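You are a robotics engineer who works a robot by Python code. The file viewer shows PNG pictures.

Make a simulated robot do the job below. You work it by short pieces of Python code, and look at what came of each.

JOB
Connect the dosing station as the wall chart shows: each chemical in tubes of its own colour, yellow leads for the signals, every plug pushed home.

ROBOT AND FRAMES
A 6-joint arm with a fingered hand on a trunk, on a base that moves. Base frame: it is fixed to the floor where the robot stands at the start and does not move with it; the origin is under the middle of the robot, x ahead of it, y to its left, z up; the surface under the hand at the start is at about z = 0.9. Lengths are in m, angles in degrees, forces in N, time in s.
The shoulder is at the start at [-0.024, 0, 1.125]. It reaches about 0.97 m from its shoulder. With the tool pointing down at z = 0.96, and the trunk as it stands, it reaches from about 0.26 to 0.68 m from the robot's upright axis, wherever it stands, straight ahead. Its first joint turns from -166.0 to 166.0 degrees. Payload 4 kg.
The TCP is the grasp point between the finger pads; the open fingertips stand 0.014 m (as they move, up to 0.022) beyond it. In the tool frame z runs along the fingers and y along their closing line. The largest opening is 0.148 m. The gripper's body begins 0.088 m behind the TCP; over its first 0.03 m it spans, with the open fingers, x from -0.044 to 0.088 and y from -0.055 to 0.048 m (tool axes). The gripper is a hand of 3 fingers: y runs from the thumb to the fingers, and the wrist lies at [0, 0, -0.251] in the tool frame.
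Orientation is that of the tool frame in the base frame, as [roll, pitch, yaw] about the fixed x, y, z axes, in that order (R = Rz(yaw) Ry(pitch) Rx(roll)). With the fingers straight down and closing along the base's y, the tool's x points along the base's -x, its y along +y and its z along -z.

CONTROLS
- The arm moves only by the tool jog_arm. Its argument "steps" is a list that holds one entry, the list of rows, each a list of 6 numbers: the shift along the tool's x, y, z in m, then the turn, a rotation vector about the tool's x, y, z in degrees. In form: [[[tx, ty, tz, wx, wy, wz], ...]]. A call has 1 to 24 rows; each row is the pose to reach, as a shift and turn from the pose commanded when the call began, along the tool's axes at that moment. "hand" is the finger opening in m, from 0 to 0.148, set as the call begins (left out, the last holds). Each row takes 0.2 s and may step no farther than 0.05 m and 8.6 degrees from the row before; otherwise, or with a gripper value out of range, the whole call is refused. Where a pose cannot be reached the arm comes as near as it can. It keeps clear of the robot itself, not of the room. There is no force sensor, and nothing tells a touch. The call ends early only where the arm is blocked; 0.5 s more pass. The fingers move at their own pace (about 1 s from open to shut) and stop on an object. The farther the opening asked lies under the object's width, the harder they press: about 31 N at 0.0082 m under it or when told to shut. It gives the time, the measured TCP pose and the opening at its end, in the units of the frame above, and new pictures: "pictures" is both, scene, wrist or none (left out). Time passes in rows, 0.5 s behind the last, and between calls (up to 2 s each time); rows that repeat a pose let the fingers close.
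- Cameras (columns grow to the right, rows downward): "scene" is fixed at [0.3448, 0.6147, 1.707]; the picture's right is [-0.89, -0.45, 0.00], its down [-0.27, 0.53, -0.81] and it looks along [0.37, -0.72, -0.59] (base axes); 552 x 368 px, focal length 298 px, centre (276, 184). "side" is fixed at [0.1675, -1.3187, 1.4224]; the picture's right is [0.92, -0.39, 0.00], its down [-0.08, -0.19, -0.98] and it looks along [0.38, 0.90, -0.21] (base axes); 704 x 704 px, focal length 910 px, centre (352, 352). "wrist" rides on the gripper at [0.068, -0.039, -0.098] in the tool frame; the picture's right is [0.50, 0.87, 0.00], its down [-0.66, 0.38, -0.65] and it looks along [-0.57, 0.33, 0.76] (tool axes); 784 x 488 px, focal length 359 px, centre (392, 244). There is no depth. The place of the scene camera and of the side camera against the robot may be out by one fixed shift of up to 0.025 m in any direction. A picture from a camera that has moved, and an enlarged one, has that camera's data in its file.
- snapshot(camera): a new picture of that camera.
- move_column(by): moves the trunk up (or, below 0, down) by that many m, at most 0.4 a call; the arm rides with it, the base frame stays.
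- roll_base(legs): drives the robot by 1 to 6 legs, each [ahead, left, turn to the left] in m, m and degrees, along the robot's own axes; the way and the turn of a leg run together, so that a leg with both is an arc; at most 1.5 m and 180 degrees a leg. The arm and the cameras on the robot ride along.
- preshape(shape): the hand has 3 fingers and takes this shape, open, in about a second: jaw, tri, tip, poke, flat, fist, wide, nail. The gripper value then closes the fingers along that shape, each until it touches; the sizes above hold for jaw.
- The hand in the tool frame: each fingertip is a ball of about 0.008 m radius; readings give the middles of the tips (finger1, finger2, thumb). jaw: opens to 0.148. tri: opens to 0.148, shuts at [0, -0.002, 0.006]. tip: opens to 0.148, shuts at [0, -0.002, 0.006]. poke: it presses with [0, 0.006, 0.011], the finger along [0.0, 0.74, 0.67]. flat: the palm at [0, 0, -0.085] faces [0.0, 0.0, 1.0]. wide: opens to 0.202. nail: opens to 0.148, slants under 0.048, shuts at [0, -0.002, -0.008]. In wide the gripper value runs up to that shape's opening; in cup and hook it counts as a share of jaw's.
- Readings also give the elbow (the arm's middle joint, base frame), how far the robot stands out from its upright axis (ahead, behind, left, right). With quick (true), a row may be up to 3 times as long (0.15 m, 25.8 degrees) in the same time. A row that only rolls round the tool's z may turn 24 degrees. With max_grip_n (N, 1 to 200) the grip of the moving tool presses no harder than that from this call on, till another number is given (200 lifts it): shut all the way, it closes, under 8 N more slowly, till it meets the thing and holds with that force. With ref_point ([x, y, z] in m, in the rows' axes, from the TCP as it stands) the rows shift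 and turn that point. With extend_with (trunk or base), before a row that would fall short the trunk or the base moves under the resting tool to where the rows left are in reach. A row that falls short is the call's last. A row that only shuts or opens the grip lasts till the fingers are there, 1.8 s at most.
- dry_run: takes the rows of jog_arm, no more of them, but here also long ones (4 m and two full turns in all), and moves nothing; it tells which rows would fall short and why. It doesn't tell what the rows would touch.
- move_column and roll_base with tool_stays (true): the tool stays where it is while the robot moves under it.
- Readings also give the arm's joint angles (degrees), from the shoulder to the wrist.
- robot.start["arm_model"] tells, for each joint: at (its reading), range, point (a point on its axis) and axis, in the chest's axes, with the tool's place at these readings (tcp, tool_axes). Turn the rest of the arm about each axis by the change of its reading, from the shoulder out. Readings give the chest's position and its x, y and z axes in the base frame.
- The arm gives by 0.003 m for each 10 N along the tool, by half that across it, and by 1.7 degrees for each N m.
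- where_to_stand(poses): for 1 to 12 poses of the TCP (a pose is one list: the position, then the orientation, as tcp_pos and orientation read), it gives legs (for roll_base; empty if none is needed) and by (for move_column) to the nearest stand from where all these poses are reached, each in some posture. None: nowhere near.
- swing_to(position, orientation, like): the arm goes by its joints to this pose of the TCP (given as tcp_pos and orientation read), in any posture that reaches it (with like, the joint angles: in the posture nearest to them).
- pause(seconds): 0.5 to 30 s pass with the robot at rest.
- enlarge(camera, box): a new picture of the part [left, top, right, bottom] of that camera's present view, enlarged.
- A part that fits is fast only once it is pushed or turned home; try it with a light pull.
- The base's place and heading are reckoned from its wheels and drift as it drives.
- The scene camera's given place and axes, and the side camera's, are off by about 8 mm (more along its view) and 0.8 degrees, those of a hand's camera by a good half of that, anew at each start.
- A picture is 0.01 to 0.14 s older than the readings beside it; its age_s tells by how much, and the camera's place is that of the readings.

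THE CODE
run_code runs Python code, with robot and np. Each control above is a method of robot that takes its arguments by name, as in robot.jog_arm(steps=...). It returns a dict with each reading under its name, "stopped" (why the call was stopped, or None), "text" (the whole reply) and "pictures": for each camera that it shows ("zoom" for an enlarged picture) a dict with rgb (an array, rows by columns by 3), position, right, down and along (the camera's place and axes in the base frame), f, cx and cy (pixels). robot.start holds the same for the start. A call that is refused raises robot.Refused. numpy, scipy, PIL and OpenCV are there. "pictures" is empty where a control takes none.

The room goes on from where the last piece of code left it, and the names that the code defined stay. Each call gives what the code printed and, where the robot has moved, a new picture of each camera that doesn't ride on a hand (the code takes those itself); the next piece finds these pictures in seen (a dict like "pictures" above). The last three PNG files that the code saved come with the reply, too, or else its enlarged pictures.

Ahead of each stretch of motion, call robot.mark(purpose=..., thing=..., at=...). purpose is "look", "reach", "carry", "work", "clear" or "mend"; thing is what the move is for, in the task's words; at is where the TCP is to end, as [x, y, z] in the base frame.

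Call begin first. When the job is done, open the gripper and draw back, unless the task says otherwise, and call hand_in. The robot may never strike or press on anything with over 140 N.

Request:
begin()

```text
The code runs in /workdir/runs/start0.
time: 0.0
tcp_pos: [0.4198, -0.1995, 0.9875]
orientation: [-180.0, 0.0, -180.0]
width: 0.148
shape: jaw
fingertips: [[0.0707, 0.0418, 0.0057], [-0.0705, 0.0402, 0.0055], [0.0, -0.0816, 0.0068]]
joint angles: [25.1, 20.3, 0.0, 104.7, 4.3, 48.2, -117.8]
elbow: [0.1696, -0.071, 1.4417]
trunk travel left (down, up): [-0.275, 0.042]
robot x, y, heading: [0.0027, 0.0005, 0.1]
stands out: [0.503, 0.278, 0.359, 0.291]
chest position: [-0.0554, -0.001, 1.1288]
chest axes: [[0.9912, 0.0, -0.1322], [0.0, 1.0, 0.0], [0.1322, 0.0, 0.9912]]
at 0 s; pictures: scene, side
```

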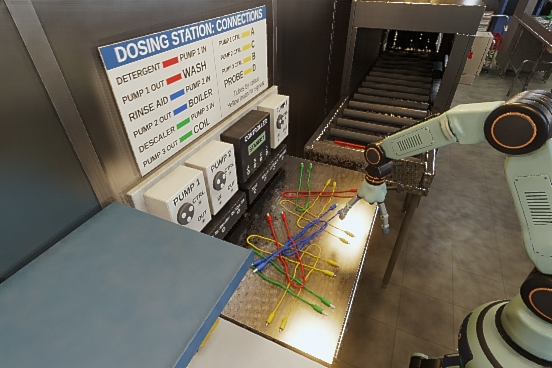

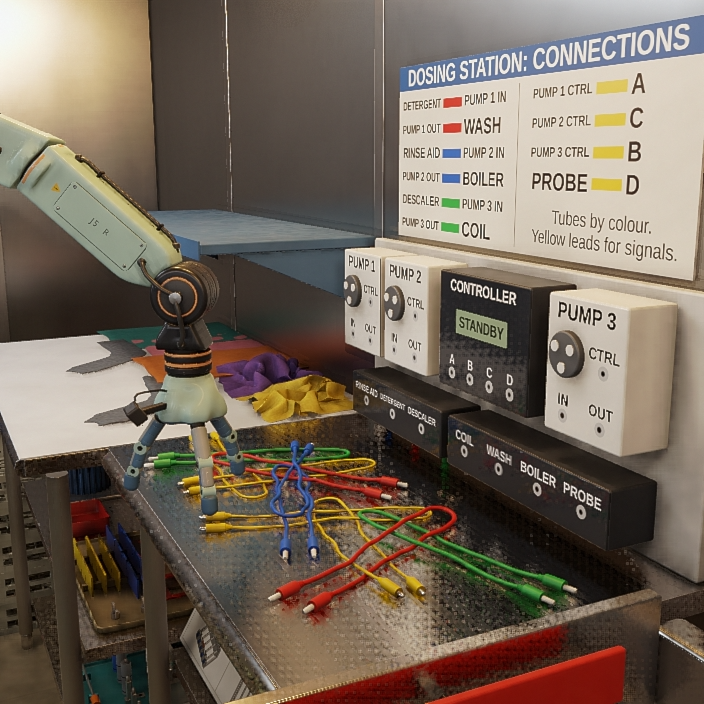

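```python
from PIL import Image
import json
print(robot.start.keys())
print(robot.start['arm_model'])
print(robot.start['text'])
r=robot.snapshot(camera='wrist')
print(r.keys())
p=r['pictures']['wrist']
print({k:v for k,v in p.items() if k!='rgb'})
Image.fromarray(p['rgb']).save('w0.png')
z=robot.enlarge(camera='side',box=[130,400,600,650])
Image.fromarray(z['pictures']['zoom']['rgb']).save('z0.png')
print({k:v for k,v in z['pictures']['zoom'].items() if k!='rgb'}, z['pictures']['zoom']['rgb'].shape)
z=robot.enlarge(camera='scene',box=[220,150,390,345])
Image.fromarray(z['pictures']['zoom']['rgb']).save('z1.png')
```

```text
dict_keys(['stopped', 'text', 'time', 'tcp_pos', 'orientation', 'width', 'shape', 'fingertips', 'joint angles', 'elbow', 'trunk travel left (down, up)', 'robot x, y, heading', 'stands out', 'chest position', 'chest axes', 'pictures', 'arm_model'])
{'at': [25.12, 20.29, 0.0, 104.67, 4.32, 48.22, -117.81], 'range': [[-164.0, 164.0], [-84.0, 118.0], [0.0, 0.0], [2.0, 147.0], [-164.0, 164.0], [-115.0, 115.0], [-172.0, 172.0]], 'point': [[0.03, 0.0, -0.1675], [0.03, 0.0, 0.0], [0.0653, -0.0165, 0.1053], [0.1799, -0.0703, 0.338], [0.2817, -0.118, 0.3057], [0.456, -0.1997, 0.1711], [0.4653, -0.1997, 0.1017]], 'axis': [[0.0, 0.0, -1.0], [0.4245, 0.9054, 0.0], [0.0, 0.0, 0.0], [0.4245, 0.9054, 0.0], [0.742, -0.3479, -0.5731], [0.4624, 0.8845, 0.0617], [0.1324, 0.0, -0.9912]], 'slides': [False, False, False, False, False, False, False], 'tcp': [0.4892, -0.1998, -0.0774], 'tool_axes': [[-0.9912, 0.0, -0.1324], [0.0, 1.0, 0.0], [0.1324, 0.0, -0.9912]]}
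time: 0.0
tcp_pos: [0.4198, -0.1995, 0.9875]
orientation: [-180.0, 0.0, -180.0]
width: 0.148
shape: jaw
fingertips: [[0.0707, 0.0418, 0.0057], [-0.0705, 0.0402, 0.0055], [0.0, -0.0816, 0.0068]]
joint angles: [25.1, 20.3, 0.0, 104.7, 4.3, 48.2, -117.8]
elbow: [0.1696, -0.071, 1.4417]
trunk travel left (down, up): [-0.275, 0.042]
robot x, y, heading: [0.0027, 0.0005, 0.1]
stands out: [0.503, 0.278, 0.359, 0.291]
chest position: [-0.0554, -0.001, 1.1288]
chest axes: [[0.9912, 0.0, -0.1322], [0.0, 1.0, 0.0], [0.1322, 0.0, 0.9912]]
dict_keys(['stopped', 'text', 'taken', 'pictures'])
{'position': array([ 0.3519, -0.2385,  1.0868]), 'right': array([-4.992e-01,  8.665e-01, -3.000e-04]), 'down': array([0.6548, 0.3776, 0.6547]), 'along': array([ 0.5675,  0.3266, -0.7558]), 'f': 359.2, 'cx': 392.0, 'cy': 244.0, 'age_s': 0.025}
{'position': array([ 0.1675, -1.3187,  1.4224]), 'right': array([ 0.9208, -0.3899,  0.    ]), 'down': array([-0.0801, -0.1893, -0.9786]), 'along': array([ 0.3816,  0.9012, -0.2055]), 'f': 1363.7, 'cx': 332.5, 'cy': 176.7, 'age_s': 0.111} (704, 704, 3)
at 0 s; pictures: w0.png, z0.png, z1.png
```

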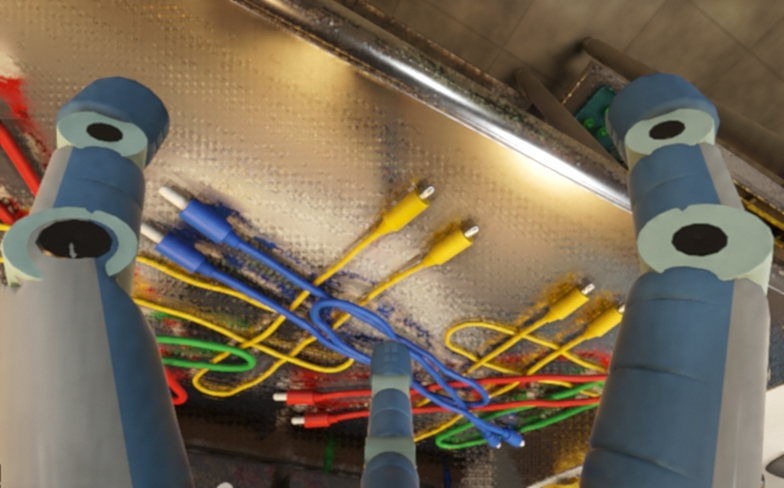

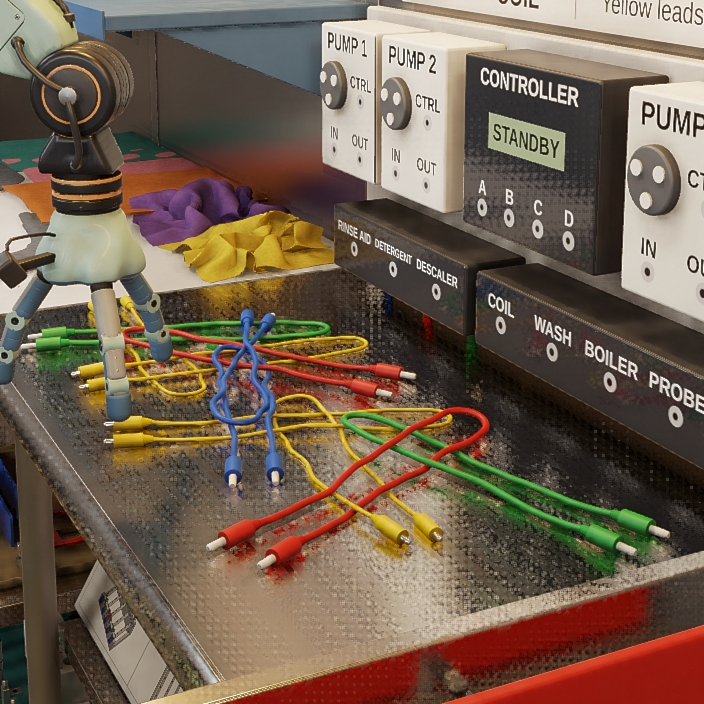

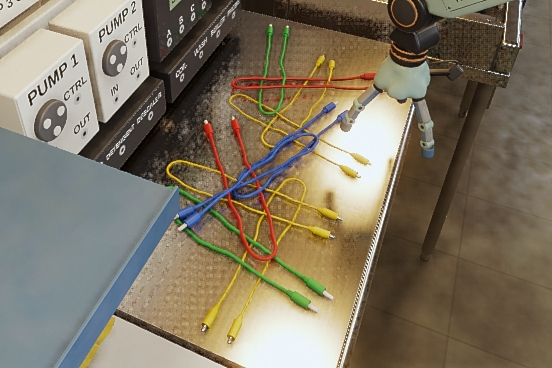

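```python
import pickle
def zoom(cam,box,name=None):
    z=robot.enlarge(camera=cam,box=box)['pictures']['zoom']
    if name: Image.fromarray(z['rgb']).save(name)
    return z
Z={}
Z['a']=zoom('side',[330,235,510,415],'z0.png')
Z['b']=zoom('side',[435,320,665,550],'z1.png')
Z['c']=zoom('side',[380,0,704,300],'z2.png')
for k in Z: print({a:b for a,b in Z[k].items() if a!='rgb'})
```

```text
{'position': array([ 0.1675, -1.3187,  1.4224]), 'right': array([ 0.9208, -0.3899,  0.    ]), 'down': array([-0.0801, -0.1893, -0.9786]), 'along': array([ 0.3816,  0.9012, -0.2055]), 'f': 3560.9, 'cx': 86.0, 'cy': 457.6, 'age_s': 0.111}
{'position': array([ 0.1675, -1.3187,  1.4224]), 'right': array([ 0.9208, -0.3899,  0.    ]), 'down': array([-0.0801, -0.1893, -0.9786]), 'along': array([ 0.3816,  0.9012, -0.2055]), 'f': 2786.8, 'cx': -254.1, 'cy': 97.9, 'age_s': 0.111}
{'position': array([ 0.1675, -1.3187,  1.4224]), 'right': array([ 0.9208, -0.3899,  0.    ]), 'down': array([-0.0801, -0.1893, -0.9786]), 'along': array([ 0.3816,  0.9012, -0.2055]), 'f': 1978.3, 'cx': -60.8, 'cy': 764.8, 'age_s': 0.111}
at 0 s; pictures: z0.png, z1.png, z2.png
```

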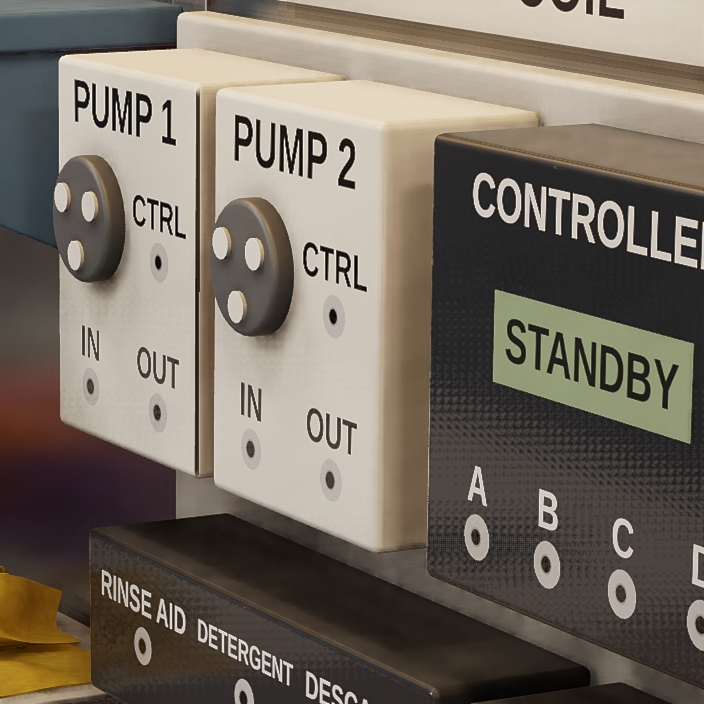

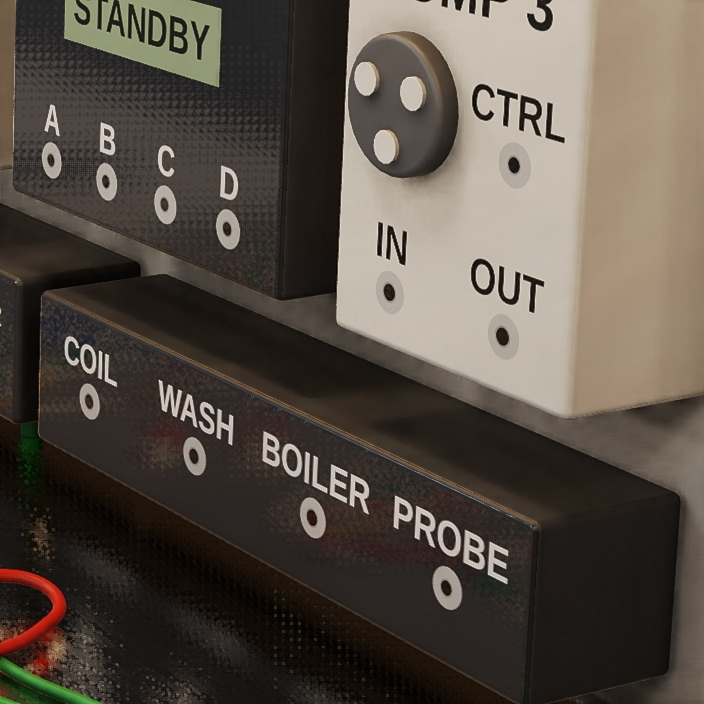

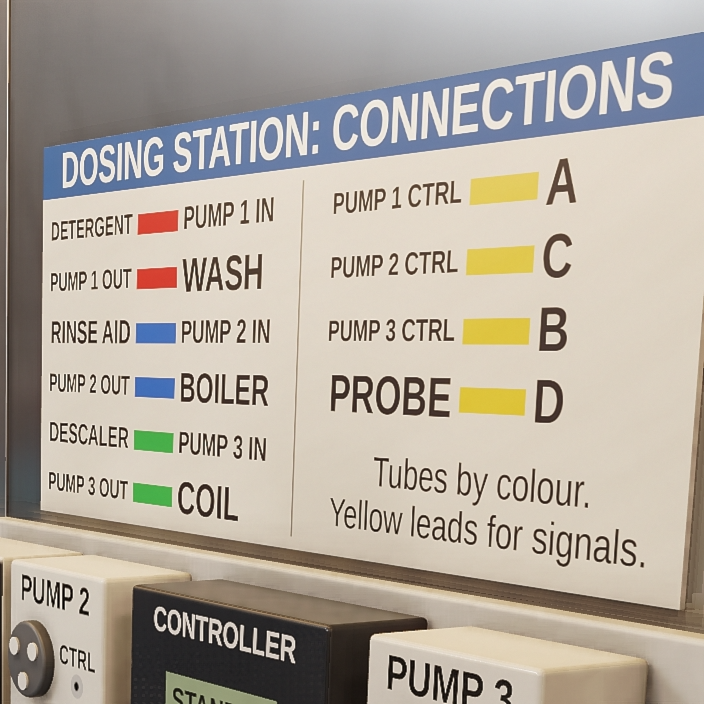

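```python
Z['d']=zoom('scene',[140,95,310,245],'z0.png')
Z['e']=zoom('scene',[235,225,355,335],'z1.png')
Z['f']=zoom('scene',[260,155,380,260],'z2.png')
for k in 'def': print({a:b for a,b in Z[k].items() if a!='rgb'})
```

```text
{'position': array([0.3448, 0.6147, 1.707 ]), 'right': array([-0.891, -0.454,  0.   ]), 'down': array([-0.2693,  0.5285, -0.8051]), 'along': array([ 0.3655, -0.7173, -0.5931]), 'f': 731.5, 'cx': 401.1, 'cy': 218.3, 'age_s': 0.066}
{'position': array([0.3448, 0.6147, 1.707 ]), 'right': array([-0.891, -0.454,  0.   ]), 'down': array([-0.2693,  0.5285, -0.8051]), 'along': array([ 0.3655, -0.7173, -0.5931]), 'f': 997.6, 'cx': 212.4, 'cy': -137.2, 'age_s': 0.066}
{'position': array([0.3448, 0.6147, 1.707 ]), 'right': array([-0.891, -0.454,  0.   ]), 'down': array([-0.2693,  0.5285, -0.8051]), 'along': array([ 0.3655, -0.7173, -0.5931]), 'f': 1045.1, 'cx': 121.8, 'cy': 101.6, 'age_s': 0.066}
at 0 s; pictures: z0.png, z1.png, z2.png
```

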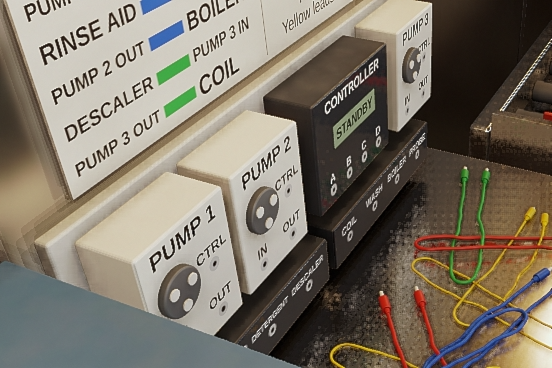

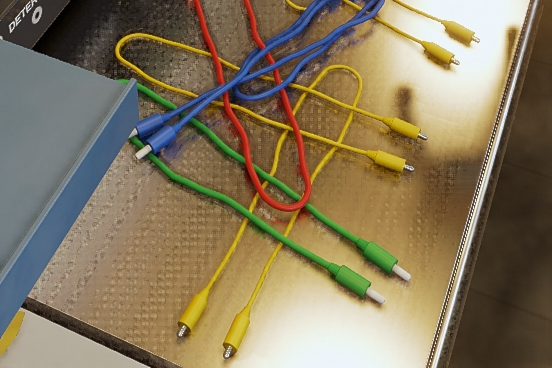

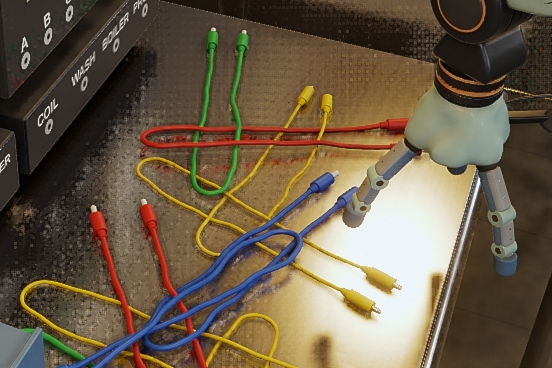

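```python
Z['g']=zoom('side',[135,400,295,560],'z0.png')
Z['h']=zoom('side',[255,420,425,590],'z1.png')
Z['i']=zoom('side',[255,460,595,660],'z2.png')
for k in 'ghi': print({a:b for a,b in Z[k].items() if a!='rgb'})
```

```text
{'position': array([ 0.1675, -1.3187,  1.4224]), 'right': array([ 0.9208, -0.3899,  0.    ]), 'down': array([-0.0801, -0.1893, -0.9786]), 'along': array([ 0.3816,  0.9012, -0.2055]), 'f': 4006.0, 'cx': 954.8, 'cy': -211.2, 'age_s': 0.111}
{'position': array([ 0.1675, -1.3187,  1.4224]), 'right': array([ 0.9208, -0.3899,  0.    ]), 'down': array([-0.0801, -0.1893, -0.9786]), 'along': array([ 0.3816,  0.9012, -0.2055]), 'f': 3770.3, 'cx': 401.7, 'cy': -281.6, 'age_s': 0.111}
{'position': array([ 0.1675, -1.3187,  1.4224]), 'right': array([ 0.9208, -0.3899,  0.    ]), 'down': array([-0.0801, -0.1893, -0.9786]), 'along': array([ 0.3816,  0.9012, -0.2055]), 'f': 1885.2, 'cx': 200.8, 'cy': -24.8, 'age_s': 0.111}
at 0 s; pictures: z0.png, z1.png, z2.png
```

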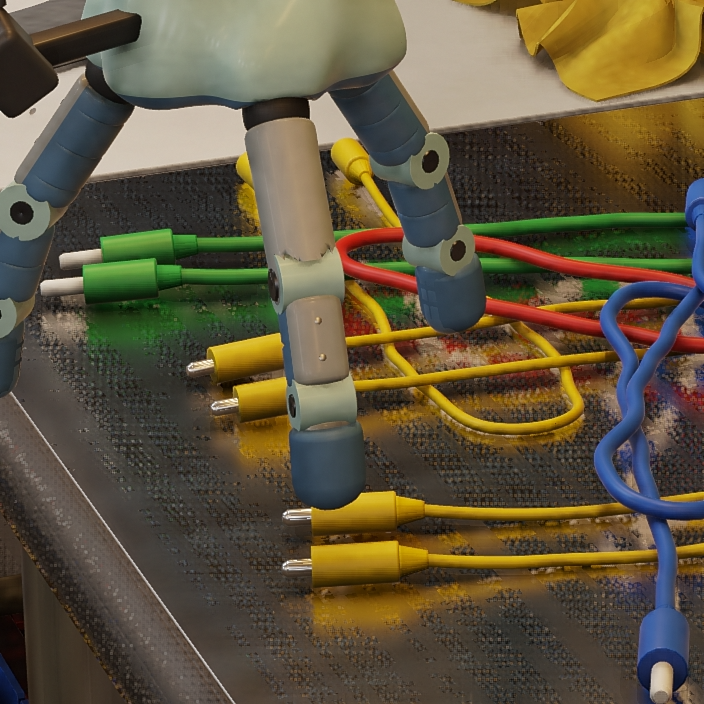

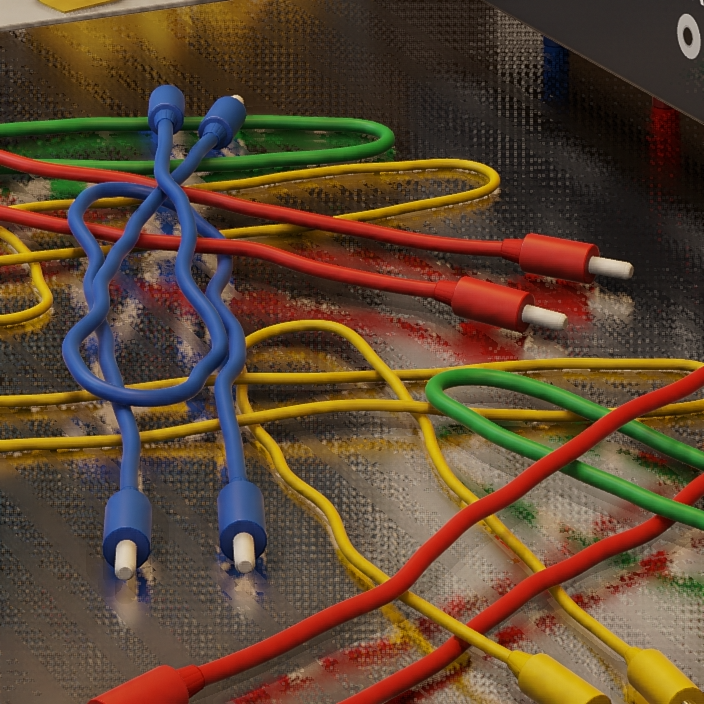

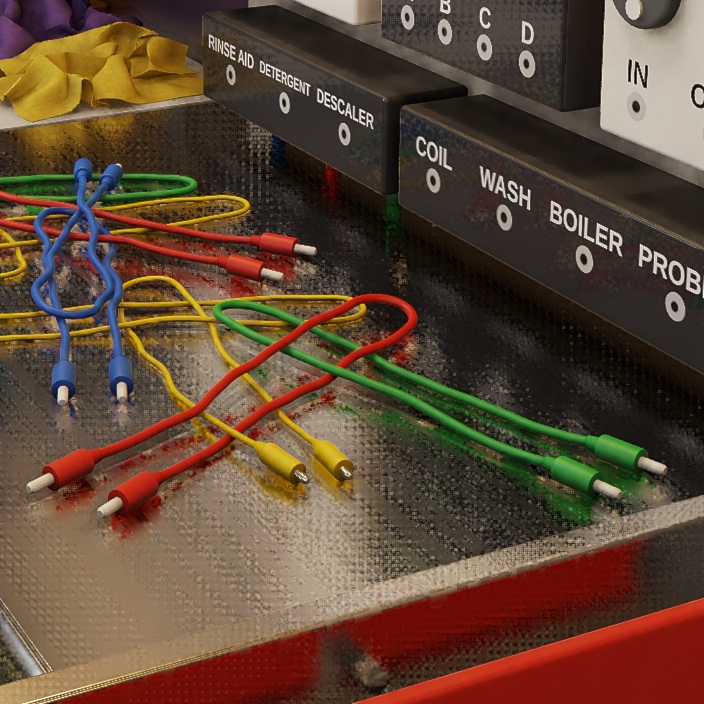

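```python
from scipy.spatial.transform import Rotation as Rot
from scipy.optimize import least_squares
import cv2
np.set_printoptions(precision=4,suppress=True,linewidth=150)
def ray(p,u,v):
    d=np.array(p['along'])+np.array(p['right'])*(u-p['cx'])/p['f']+np.array(p['down'])*(v-p['cy'])/p['f']
    return np.array(p['position']),d/np.linalg.norm(d)
def proj(p,X):
    d=np.array(X)-p['position']
    z=d@p['along']
    return np.stack([p['cx']+p['f']*(d@p['right'])/z,p['cy']+p['f']*(d@p['down'])/z],-1)
def tri(rays):
    A=np.zeros((3,3));b=np.zeros(3)
    for o,d in rays:
        M=np.eye(3)-np.outer(d,d);A+=M;b+=M@o
    X=np.linalg.solve(A,b)
    return X,[np.linalg.norm(np.cross(X-o,d)) for o,d in rays]
def onz(p,u,v,z):
    o,d=ray(p,u,v);return o+d*(z-o[2])/d[2]
def onx(p,u,v,x):
    o,d=ray(p,u,v);return o+d*(x-o[0])/d[0]
sideS={'P1C':('a',158,262),'P1I':('a',90,386),'P1O':('a',157,412),'P2C':('a',333,316),'P2I':('a',250,449),'P2O':('a',330,480),'A':('a',477,537),'B':('a',546,564),'C':('a',622,593),'RINSE':('a',143,646),
'D':('b',227,229),'P3C':('b',514,165),'P3I':('b',389,292),'P3O':('b',502,336),'COIL':('b',89,402),'WASH':('b',194,456),'BOILER':('b',312,518),'PROBE':('b',447,587),'DET':('i',284,102),'DESC':('i',344,134)}
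sceneS={'P1C':(214,263),'P1O':(222,307),'P2C':(289,190),'P2I':(264,264),'P2O':(293,234),'A':(334,190),'B':(350,173),'C':(364,157),'D':(378,142),'P3C':(424,60),'P3I':(407,111),'P3O':(423,94),'COIL':(350,236),'WASH':(375,207),'BOILER':(397,180),'PROBE':(417,155),'DET':(273,329),'DESC':(309,285)}
for k in sceneS:
    a=sideS[k]
    X,e=tri([ray(Z[a[0]],a[1],a[2]),ray(Z['d'],*sceneS[k])])
    print(k,X,np.round(e,4))
W0=p
# pin tips
pl={'greenR1':(('i',665,469),('f',214,29)),'greenR2':(('i',619,494),('f',245,31)),
'redL1':(('h',632,270),('f',93,207)),'redL2':(('h',565,321),('f',143,200)),
'blueN1':(('h',244,567),('f',337,173)),
'y2a':(('g',283,516),('f',380,311)),'y2b':(('g',283,567),('f',401,289)),
'y3a':(('g',187,369),('e',413,169)),'y3b':(('g',211,407),('e',427,138)),
'gL1':(('g',60,260),('e',383,301)),'gL2':(('g',42,288),('e',409,278))}
for k,(a,b) in pl.items():
    X,e=tri([ray(Z[a[0]],a[1],a[2]),ray(Z[b[0]],b[1],b[2])])
    print(k,X,np.round(e,4),proj(W0,X))
```

```text
P1C [0.8221 0.1443 1.1764] [0.0005 0.0005]
P1O [0.8227 0.1444 1.1075] [0.0003 0.0003]
P2C [ 0.8295 -0.017   1.1761] [0.0005 0.0005]
P2I [0.8267 0.055  1.1064] [0.0004 0.0004]
P2O [ 0.8298 -0.0153  1.1059] [0.0009 0.0009]
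A [ 0.8355 -0.131   1.1057] [0.0009 0.0009]
B [ 0.8375 -0.181   1.1059] [0.0008 0.0008]
C [ 0.8409 -0.2305  1.1059] [0.0005 0.0005]
D [ 0.8429 -0.2806  1.1058] [0.0001 0.0001]
P3C [ 0.8511 -0.4657  1.1735] [0.0016 0.0016]
P3I [ 0.8482 -0.3957  1.1059] [0. 0.]
P3O [ 0.8511 -0.4659  1.1061] [0.0001 0.0001]
COIL [ 0.8372 -0.1713  0.9917] [0.0005 0.0005]
WASH [ 0.8412 -0.2609  0.9912] [0.0013 0.0013]
BOILER [ 0.8456 -0.3509  0.9912] [0.001 0.001]
PROBE [ 0.8499 -0.4414  0.9922] [0.0005 0.0005]
DET [0.8254 0.0575 0.9934] [0.0006 0.0006]
DESC [ 0.831  -0.0417  0.9924] [0.0004 0.0004]
greenR1 [ 0.7839 -0.5248  0.9367] [0.0008 0.0008] [-236.4297  347.681 ]
greenR2 [ 0.7437 -0.5389  0.9367] [0.0004 0.0004] [-297.0574  311.7415]
redL1 [ 0.7616 -0.1321  0.9349] [0.0011 0.0011] [286.4321 440.4843]
redL2 [ 0.7177 -0.1676  0.9343] [0.0007 0.0007] [266.2581 416.7507]
blueN1 [ 0.541  -0.3118  0.9322] [0.0006 0.0006] [108.8028 234.9435]
y2a [ 0.4389 -0.1278  0.9329] [0.0003 0.0003] [485.4753 240.4012]
y2b [ 0.4288 -0.167   0.9323] [0.0008 0.0008] [438.1249 197.4204]
y3a [0.4404 0.019  0.9327] [0. 0.] [648.3781 321.7317]
y3b [ 0.4396 -0.0211  0.9325] [0.0003 0.0003] [610.7642 302.2767]
gL1 [0.4219 0.1549 0.9334] [0.0004 0.0004] [778.8014 362.7523]
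gL2 [0.4095 0.1255 0.9331] [0.0002 0.0002] [776.6591 344.0025]
at 0 s; pictures: none, as the robot has not moved
```

```python
import time
Z['j']=zoom('side',[110,350,280,520],'z0.png')
Z['k']=zoom('scene',[330,165,410,240],'z1.png')
Z['l']=zoom('scene',[300,180,552,368],'z2.png')
```

```text
at 0 s; pictures: z0.png, z1.png, z2.png
```

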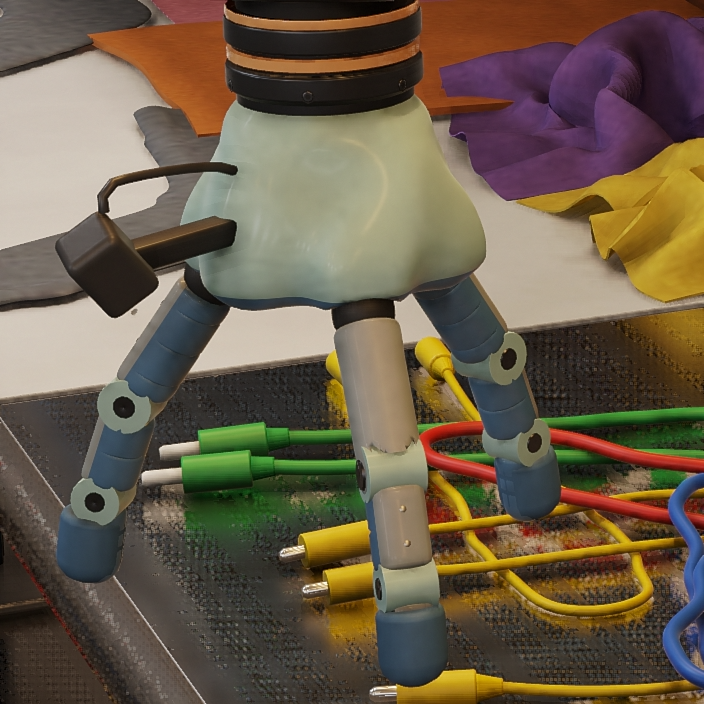

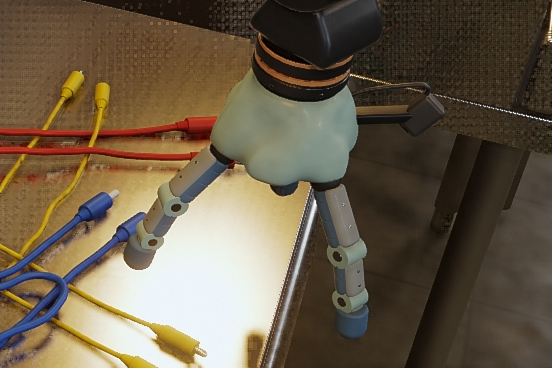

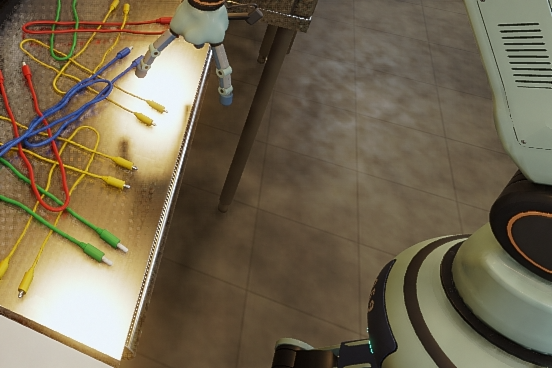

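```python
def pose_of(r): return np.array(r['tcp_pos']),Rot.from_euler('xyz',r['orientation'],degrees=True).as_matrix()
P0,R0=pose_of(robot.start)
tips=[P0+R0@np.array(t) for t in robot.start['fingertips']]
for t in tips: print(t,proj(Z['j'],t),proj(Z['k'],t),proj(W0,t))
# finger1 tip centre / finger2 tip centre as seen
for n,a,b in [('f1tip',(88,556),(351,325)),('f2tip',(531,492),(139,256))]:
    X,e=tri([ray(Z['j'],*a),ray(Z['k'],*b)]);print(n,X,e,R0.T@(X-P0))
# joints by wrist cam: intersect with finger planes
def wr_tool(u,v):
    o,d=ray(W0,u,v);return R0.T@(o-P0),R0.T@d
for n,uv in [('PIP',(73,240)),('DIP',(104,131))]:
    o,d=wr_tool(*uv)
    for off in (0.008,0.01): print('thumb',n,o+d*(off-o[0])/d[0])
Z['w1']=zoom('wrist',[0,60,240,300],'z0.png')
Z['w2']=zoom('wrist',[310,330,470,488],'z1.png')
Z['m']=zoom('side',[110,440,180,510],'z2.png')
```

```text
[ 0.3491 -0.1577  0.9818] [109.8811 623.6331] [329.6052 352.1878] [638.3739 105.8268]
[ 0.4903 -0.1593  0.982 ] [538.4047 564.4521] [127.2619 284.0617] [391.1568 345.564 ]
[ 0.4198 -0.2811  0.9807] [423.4754 732.7733] [266.5524 214.3117] [149.4383 103.184 ]
f1tip [ 0.3419 -0.1623  1.0071] [np.float64(0.0007475423614382738), np.float64(0.0007475423614382237)] [ 0.0779  0.0372 -0.0196]
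f2tip [ 0.4869 -0.1623  1.0086] [np.float64(0.0007857122933878578), np.float64(0.0007857122933879287)] [-0.0671  0.0372 -0.0211]
thumb PIP [ 0.008  -0.0657 -0.0538]
thumb PIP [ 0.01   -0.0648 -0.0553]
thumb DIP [ 0.008  -0.0773 -0.0237]
thumb DIP [ 0.01   -0.076  -0.0262]
at 0 s; pictures: z0.png, z1.png, z2.png
```

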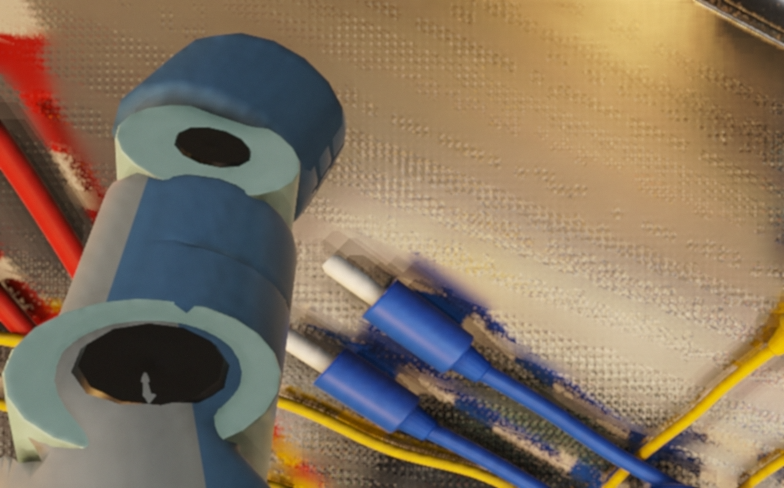

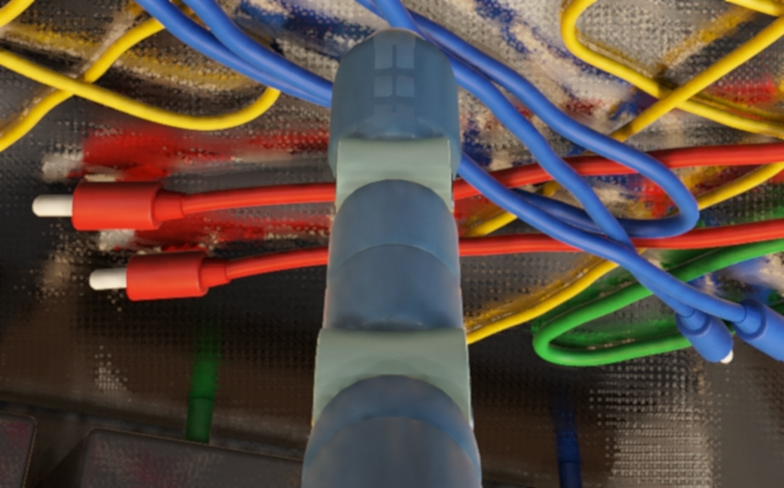

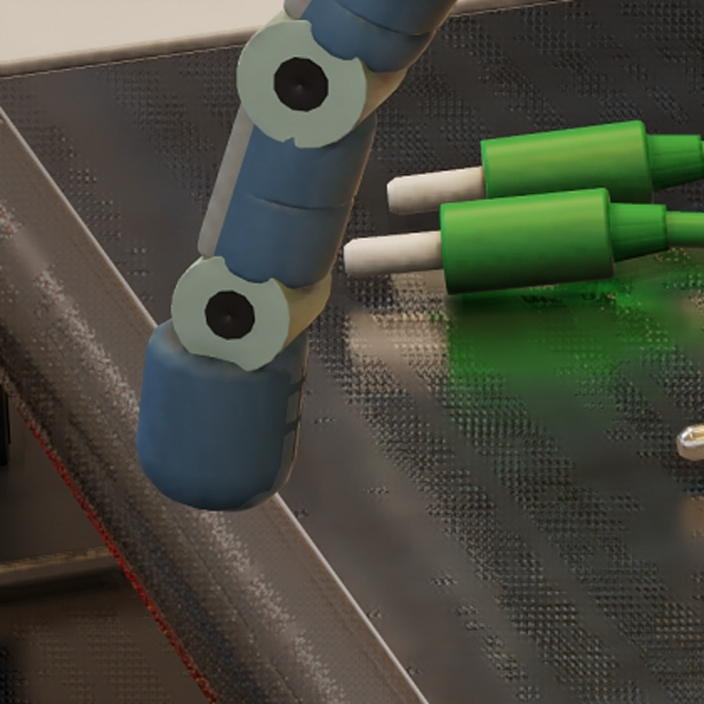

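```python
from PIL import ImageDraw
def ortho(cam,z,x0=0.34,x1=0.88,y0=-0.62,y1=0.36,res=0.0008,tile=(92,61),name='o.png',fix=None):
    # picture: up = +x, right = -y
    xs=np.arange(x1,x0,-res);ys=np.arange(y1,y0,-res)
    G=np.stack(list(np.meshgrid(xs,ys,indexing='ij'))+[np.full((len(xs),len(ys)),z)],-1)
    base=robot.snapshot(camera=cam)['pictures'][cam]
    H,Wd=base['rgb'].shape[:2]
    if fix: base=fix(base)
    uv=proj(base,G)
    out=np.zeros(G.shape[:2]+(3,),np.uint8)
    tw,th=tile
    for u in range(max(0,int(uv[...,0].min())),min(Wd,int(uv[...,0].max())),tw-2):
        for v in range(max(0,int(uv[...,1].min())),min(H,int(uv[...,1].max())),th-2):
            u=min(u,Wd-tw);v=min(v,H-th)
            m=(uv[...,0]>=u+.5)&(uv[...,0]<u+tw-.5)&(uv[...,1]>=v+.5)&(uv[...,1]<v+th-.5)
            if not m.any(): continue
            zz=zoom(cam,[u,v,u+tw,v+th])
            if fix: zz=fix(zz)
            q=(proj(zz,G)-0.5).astype(np.float32)
            im=cv2.remap(zz['rgb'],q[...,0],q[...,1],cv2.INTER_LINEAR)
            out[m]=im[m]
    im=Image.fromarray(out);d=ImageDraw.Draw(im)
    for x in np.arange(np.ceil(x0*10)/10,x1,0.1):
        d.line([(0,(x1-x)/res),(12,(x1-x)/res)],fill='white');d.text((14,(x1-x)/res-5),'%.1f'%x,fill='white')
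    for y in np.arange(np.ceil(y0*10)/10,y1,0.1):
        d.line([((y1-y)/res,0),((y1-y)/res,12)],fill='white');d.text(((y1-y)/res+3,2),'%.1f'%y,fill='white')
        for x in np.arange(np.ceil(x0*10)/10,x1,0.1):
            d.ellipse([(y1-y)/res-1,(x1-x)/res-1,(y1-y)/res+1,(x1-x)/res+1],fill='cyan')
    im.save(name);return out
t=time.time()
o1=ortho('scene',0.931,name='o1.png');print(time.time()-t)
o2=ortho('side',0.931,tile=(160,160),name='o2.png');print(time.time()-t)
```

```text
13.490225076675415
29.089757919311523
at 0 s; pictures: o1.png, o2.png
```

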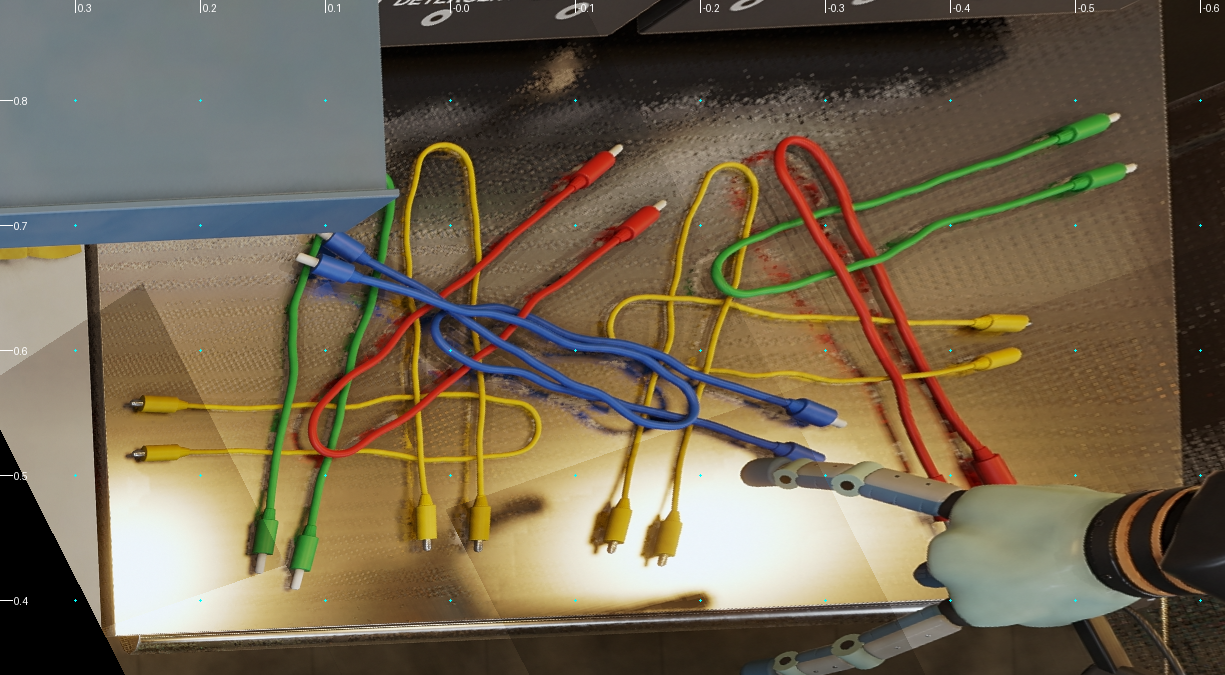

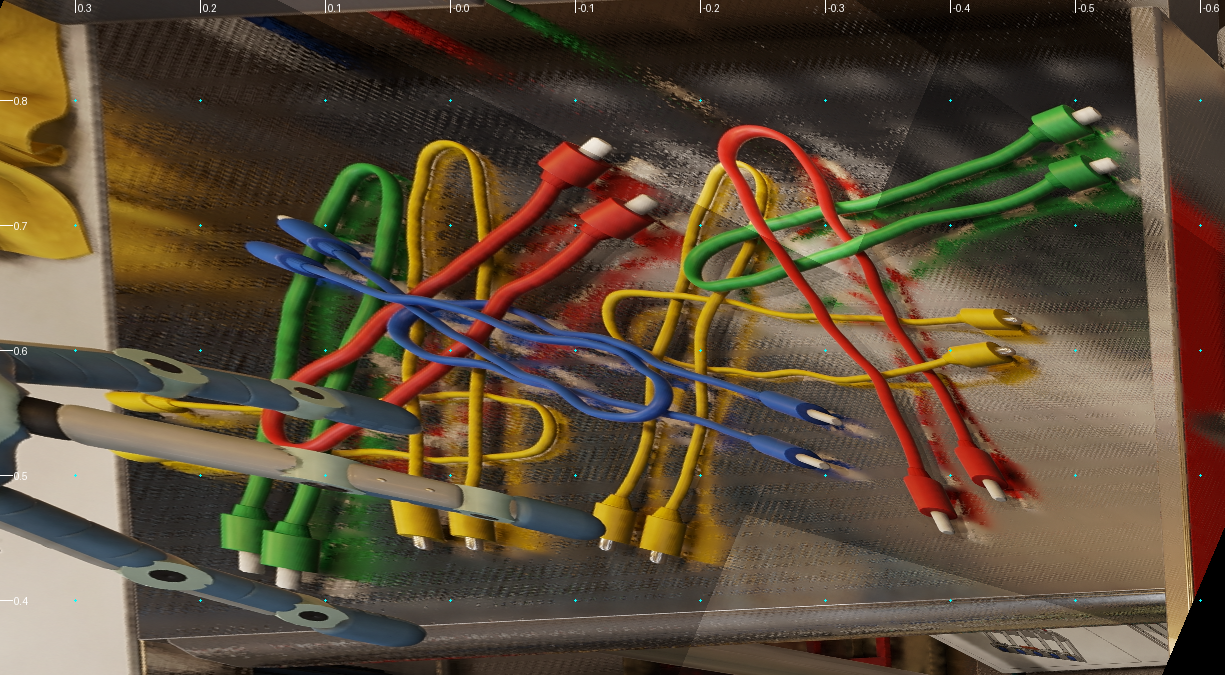

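```python
AM=robot.start['arm_model']
JI=[0,1,3,4,5,6]
q_at=np.array(AM['at']);JP=np.array(AM['point']);JA=np.array(AM['axis']);RNG=np.array(AM['range'])
TCP0=np.array(AM['tcp']);TA0=np.array(AM['tool_axes'])
CH0=np.array(robot.start['chest position']);CA0=np.array(robot.start['chest axes']).T
print(CA0@TCP0+CH0, CA0@TA0.T, CA0@TA0)
def rotm(a,t):
    a=a/np.linalg.norm(a);K=np.array([[0,-a[2],a[1]],[a[2],0,-a[0]],[-a[1],a[0],0]]);return np.eye(3)+np.sin(t)*K+(1-np.cos(t))*K@K
def fk(q,ch=CH0,ca=CA0,full=False):
    R=ca.copy();t=ch.copy();pts=[];axs=[]
    for i in JI:
        pts.append(R@JP[i]+t);axs.append(R@JA[i])
        Ri=rotm(JA[i],np.radians(q[i]-q_at[i]))
        t=t+R@(JP[i]-Ri@JP[i]);R=R@Ri
    P=R@TCP0+t;RR=R@TA0.T
    return (P,RR,np.array(pts),np.array(axs)) if full else (P,RR)
print(fk(q_at,full=True))
# shelf corner, base front
print('shelf',tri([ray(robot.start['pictures']['side'],200,243),ray(robot.start['pictures']['scene'],253,252)]))
for z in (0.05,0.15,0.3): print(z,onz(Z['l'],275,345,z),onz(Z['l'],335,345,z))
for z in (0.8,0.9,1.0): print(z,onz(Z['l'],370,320,z))
Z['n']=zoom('side',[100,180,400,330],'z0.png')
Z['o']=zoom('scene',[0,150,300,368],'z1.png')
Z['p']=zoom('side',[0,420,300,704],'z2.png')
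```

```text
[ 0.4193 -0.2008  0.9874] [[-1.      0.      0.0002]
 [ 0.      1.      0.    ]
 [-0.0002  0.     -1.    ]] [[-0.965   0.     -0.2623]
 [ 0.      1.      0.    ]
 [ 0.2623  0.     -0.965 ]]
(array([ 0.4193, -0.2008,  0.9874]), array([[-1.    ,  0.    ,  0.0002],
       [ 0.    ,  1.    ,  0.    ],
       [-0.0002,  0.    , -1.    ]]), array([[-0.0478, -0.001 ,  0.9588],
       [-0.0257, -0.001 ,  1.1248],
       [ 0.1676, -0.0713,  1.44  ],
       [ 0.2642, -0.119 ,  1.3946],
       [ 0.4192, -0.2007,  1.2381],
       [ 0.4193, -0.2007,  1.1681]]), array([[-0.1322,  0.    , -0.9912],
       [ 0.4208,  0.9054, -0.0561],
       [ 0.4208,  0.9054, -0.0561],
       [ 0.6597, -0.3479, -0.6661],
       [ 0.4665,  0.8845,  0.    ],
       [ 0.0002,  0.    , -1.    ]]))
shelf (array([0.5543, 0.3018, 1.2763]), [np.float64(0.002591275835738803), np.float64(0.0025912758357387565)])
0.05 [ 0.0442 -0.3511  0.05  ] [-0.0992 -0.4242  0.05  ]
0.15 [ 0.0623 -0.2928  0.15  ] [-0.0725 -0.3615  0.15  ]
0.3 [ 0.0895 -0.2054  0.3   ] [-0.0323 -0.2674  0.3   ]
0.8 [ 0.0564 -0.0173  0.8   ]
0.9 [0.0882 0.0524 0.9   ]
1.0 [0.12   0.1221 1.    ]
at 0 s; pictures: z0.png, z1.png, z2.png
```

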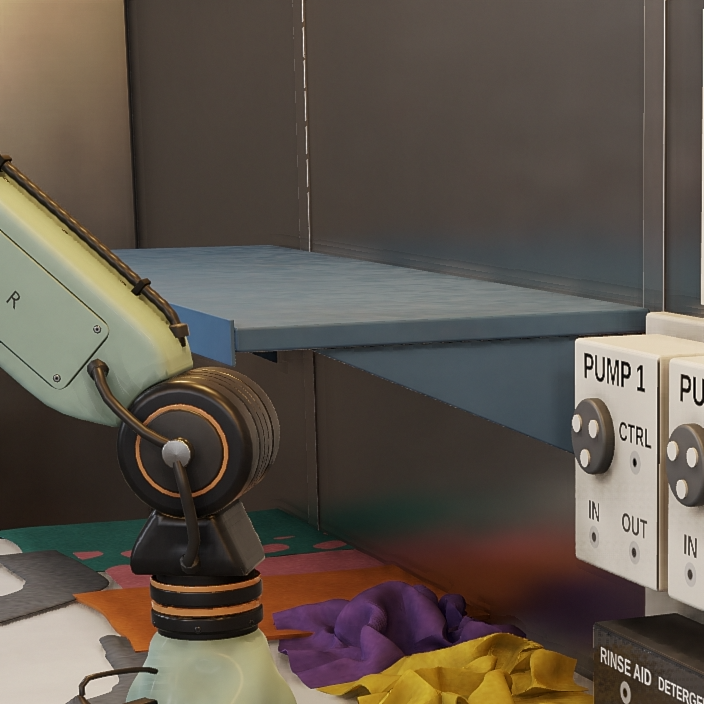

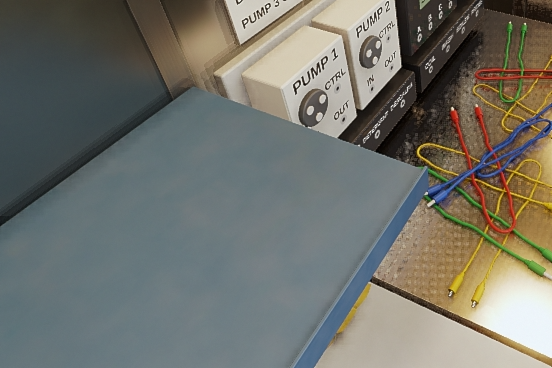

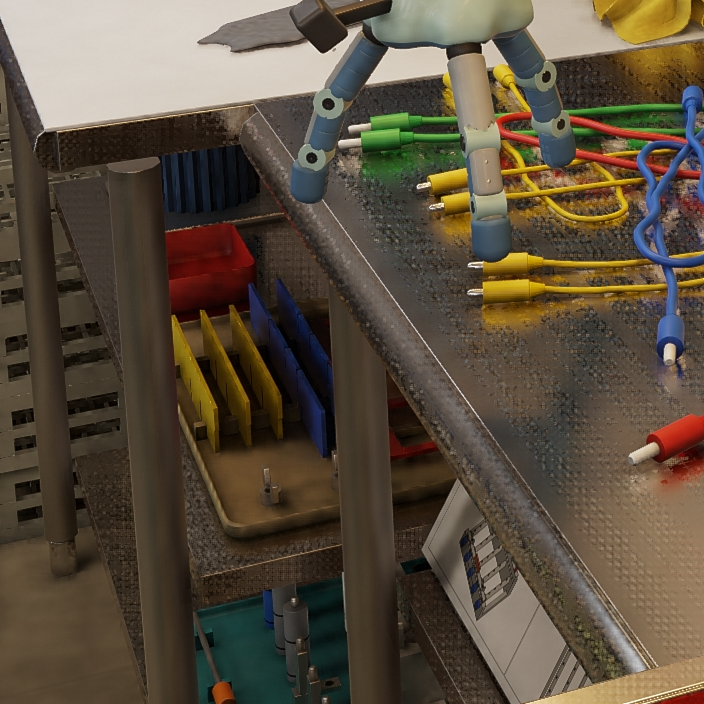

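```python
FD={'f1':np.array([0.866025,0.5,0]),'f2':np.array([-0.866025,0.5,0]),'th':np.array([0,-1.,0])}
def unit(v): v=np.array(v,float);return v/np.linalg.norm(v)
def grasp_R(u,theta,top='f1',roll=0):
    u=unit(u);n=unit(np.array([0,0,1.])-u*u[2]);n=rotm(u,np.radians(roll))@n
    th=np.radians(theta);z=np.sin(th)*u-np.cos(th)*n;t=np.cos(th)*u+np.sin(th)*n
    A=np.stack([t,np.cross(z,t),z],1);f=FD[top];B=np.stack([f,np.cross([0,0,1.],f),[0,0,1.]],1)
    return A@B.T
def ik(P,R,q0,ch=CH0,ca=CA0,n=60):
    q=np.array(q0,float).copy()
    for it in range(n):
        p,r,pts,axs=fk(q,ch,ca,True)
        e=np.r_[P-p,0.25*Rot.from_matrix(R@r.T).as_rotvec()]
        if np.linalg.norm(e)<1e-5:break
        J=np.concatenate([np.cross(axs,p-pts),0.25*axs],1).T
        dq=np.degrees(J.T@np.linalg.solve(J@J.T+1e-5*np.eye(6),e))
        dq*=min(1,20/np.abs(dq).max())
        q[JI]+=dq
        q[3]=max(q[3],2)
    return q,np.linalg.norm(e)
def wrap(a): return (np.array(a)+180)%360-180
def ik_all(P,R,ch=CH0,ca=CA0):
    # analytic seeds: both wrist flips
    Wc=P-0.251*R[:,2];d=ca.T@(Wc-ch)-np.array([0.03,0,0])
    L=np.linalg.norm(d)
    if L>0.722: return []
    q1=-np.degrees(np.arctan2(d[1],d[0]))
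    el=180-np.degrees(np.arccos((0.376**2+0.3476**2-L*L)/(2*0.376*0.3476)))
    q2=90-np.degrees(np.arctan2(d[2],np.hypot(d[0],d[1])))-el/2-5
    out=[]
    for s in ([0,50,0],[0,50,180],[90,50,90],[-90,50,-90],[0,-40,0],[90,50,-90],[-90,50,90]):
        q,e=ik(P,R,[q1,q2,0,el+5]+s,ch,ca)
        if e<1e-4:
            q=wrap(q)
            q2_=q.copy();q2_[4]+=180;q2_[5]*=-1;q2_[6]+=180;q2_=wrap(q2_)
            return [q,q2_] if q[5]>0 else [q2_,q]
    return []
def okq(q,m=2): return all(RNG[i,0]+m<=q[i]<=RNG[i,1]-m for i in JI)
SH=np.array([-0.005,-0.004,0.025])
NP=unit([np.cos(np.radians(2.7)),np.sin(np.radians(2.7)),0])
S0={}
for k,a in sideS.items():
    o,d=ray(Z[a[0]],a[1],a[2]);S0[k]=o+d*((np.array([0.8375,-0.181,1.1])-o)@NP)/(d@NP)-SH
def dirv(a): return np.array([np.cos(np.radians(a)),np.sin(np.radians(a)),0])
PL={'B2a':(0.685,0.095,62),'B2b':(0.666,0.10,75),'B1a':(0.55,-0.285,-108),'B1b':(0.517,-0.275,-108),'RLa':(0.748,-0.115,-52),'RLb':(0.703,-0.15,-52),'RRa':(0.485,-0.38,-158),'RRb':(0.505,-0.425,-150),
'GLa':(0.455,0.148,174),'GLb':(0.44,0.115,168),'GRa':(0.777,-0.505,-70),'GRb':(0.738,-0.52,-77),'Y1a':(0.557,0.23,90),'Y1b':(0.518,0.23,92),'Y2a':(0.463,0.02,-177),'Y2b':(0.463,-0.023,177),'Y3a':(0.462,-0.135,170),'Y3b':(0.452,-0.175,170),'Y4a':(0.62,-0.435,-90),'Y4b':(0.592,-0.435,-78)}
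def table(bx,by,theta):
    ch=CH0+np.array([bx,by,0])
    for k,(x,y,a) in PL.items():
        s=''
        for top in ('f1','th'):
            qs=ik_all(np.array([x,y,0.935])-SH,grasp_R(dirv(a),theta,top),ch)
            s+=' | %s '%top+' '.join(str(np.round(q[JI]).astype(int))+('' if okq(q) else 'X') for q in qs[:1])
        print(k,s)
    for k,X in S0.items():
        s=''
        for top in ('f1','th'):
            qs=ik_all(X-0.022*NP,grasp_R(NP,theta,top),ch)
            s+=' | %s '%top+' '.join(str(np.round(q[JI]).astype(int))+('' if okq(q) else 'X') for q in qs[:1])
        print(k,np.round(X,3),s)
table(0.06,-0.13,55)
```

```text
B2a  | f1 [ -5  47  89  91  43 -74] | th [-5 47 89 91 43 46]
B2b  | f1 [ -4  50  83  78  52 -70] | th [-4 50 83 78 52 50]
B1a  | f1 [  -4   50   83  -52   76 -157] | th [ -4  50  83 -52  76 -37]
B1b  | f1 [  -6   46   91  -52   74 -153] | th [ -6  46  91 -52  74 -33]
RLa  | f1 [ -17   54   73  -77   54 -177]X | th [-17  54  73 -77  54 -57]
RLb  | f1 [ -15   48   88  -85   51 -166] | th [-15  48  88 -85  51 -46]
RRa  | f1 [  14   62   56  -28  101 -151] | th [ 15  62  56 -28 101 -31]
RRb  | f1 [  16   64   51  -35  100 -159] | th [ 16  64  51 -35 100 -39]
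GLa  | f1 [-22  65  50  22 108 -93] | th [-22  65  50  22 108  27]
GLb  | f1 [-19  58  65  23  99 -95] | th [-19  58  65  23  99  25]
GRa  | f1 [ 15  70  39 -63  47 155] | th [ 15  70  39 -63  47 -85]
GRb  | f1 [ 16  66  47 -65  50 162] | th [ 16  66  47 -65  50 -78]
Y1a  | f1 [-17  46  92  79  51 -76] | th [-17  46  92  79  51  43]
Y1b  | f1 [-18  43  99  81  51 -82] | th [-18  43  99  81  51  38]
Y2a  | f1 [ -14   60   59    9  107 -109] | th [-14  60  59   9 107  11]
Y2b  | f1 [  -9   58   64    9  104 -110] | th [ -9  58  64   9 104  10]
Y3a  | f1 [   3   56   68    6  103 -115] | th [  3  56  68   6 103   5]
Y3b  | f1 [   7   55   70    3  102 -118] | th [  7  55  70   3 102   2]
Y4a  | f1 [   9   51   80  -70   58 -170]X | th [  9  51  79 -70  58 -50]
Y4b  | f1 [  11   44   97  -87   48 -160] | th [ 11  44  97 -87  48 -40]
P1C [0.827 0.148 1.152]  | f1 [-26  37  65 -51  27 119] | th [ -26   37   65  -52   27 -121]
P1I [0.824 0.219 1.082]  | f1 [-32  46  59 -61  30 132] | th [ -32   46   59  -61   30 -108]
P1O [0.827 0.148 1.082]  | f1 [-26  41  70 -67  23 137] | th [ -26   41   70  -67   23 -103]
P2C [ 0.835 -0.013  1.151]  | f1 [-11  29  78 -36  13  99] | th [ -11   29   78  -36   13 -141]
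P2I [0.831 0.058 1.082]  | f1 [-18  36  79 -74  14 140] | th [ -18   36   79  -74   14 -100]
P2O [ 0.835 -0.013  1.082]  | f1 [-11  33  82 -76   8 139] | th [ -11   33   82  -76    8 -100]
A [ 0.84  -0.129  1.082]  | f1 [  1  33  84  68   3 -10] | th [  1  33  84  68   3 110]
B [ 0.843 -0.178  1.082]  | f1 [  6  33  82  75   8 -19] | th [  6  33  82  75   8 101]
C [ 0.845 -0.229  1.082]  | f1 [ 11  35  80  73  12 -20] | th [ 11  35  80  73  12 100]
RINSE [0.827 0.161 0.968]  | f1 [-27  51  71 -94  21 166] | th [-27  51  71 -94  21 -74]
D [ 0.847 -0.278  1.081]  | f1 [ 16  37  76  71  17 -19] | th [ 16  37  76  71  17 101]
P3C [ 0.856 -0.463  1.15 ]  | f1 [31 52 37 46 43  5] | th [ 31  52  37  46  43 125]
P3I [ 0.853 -0.392  1.081]  | f1 [ 25  45  61  62  28 -13] | th [ 25  45  61  62  28 107]
P3O [ 0.856 -0.462  1.081]  | f1 [31 53 46 55 36 -6] | th [ 31  53  46  55  36 114]
COIL [ 0.842 -0.168  0.967]  | f1 [  5  43  85 148  12 -93] | th [  5  43  85 148  12  27]
WASH [ 0.846 -0.258  0.968]  | f1 [ 13  46  80 117  16 -66] | th [ 13  46  80 117  16  54]
BOILER [ 0.851 -0.348  0.967]  | f1 [ 21  50  71  94  21 -46] | th [21 50 71 94 21 74]
PROBE [ 0.855 -0.438  0.968]  | f1 [ 28  58  55  75  28 -29] | th [28 58 55 75 28 91]
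DET [0.831 0.062 0.969]  | f1 [ -18   45   81 -119   16 -173]X | th [ -18   45   81 -119   16  -53]
DESC [ 0.836 -0.038  0.968]  | f1 [  -8   43   86 -155   12 -142] | th [  -8   43   86 -155   12  -22]
at 0 s; pictures: none, as the robot has not moved
```

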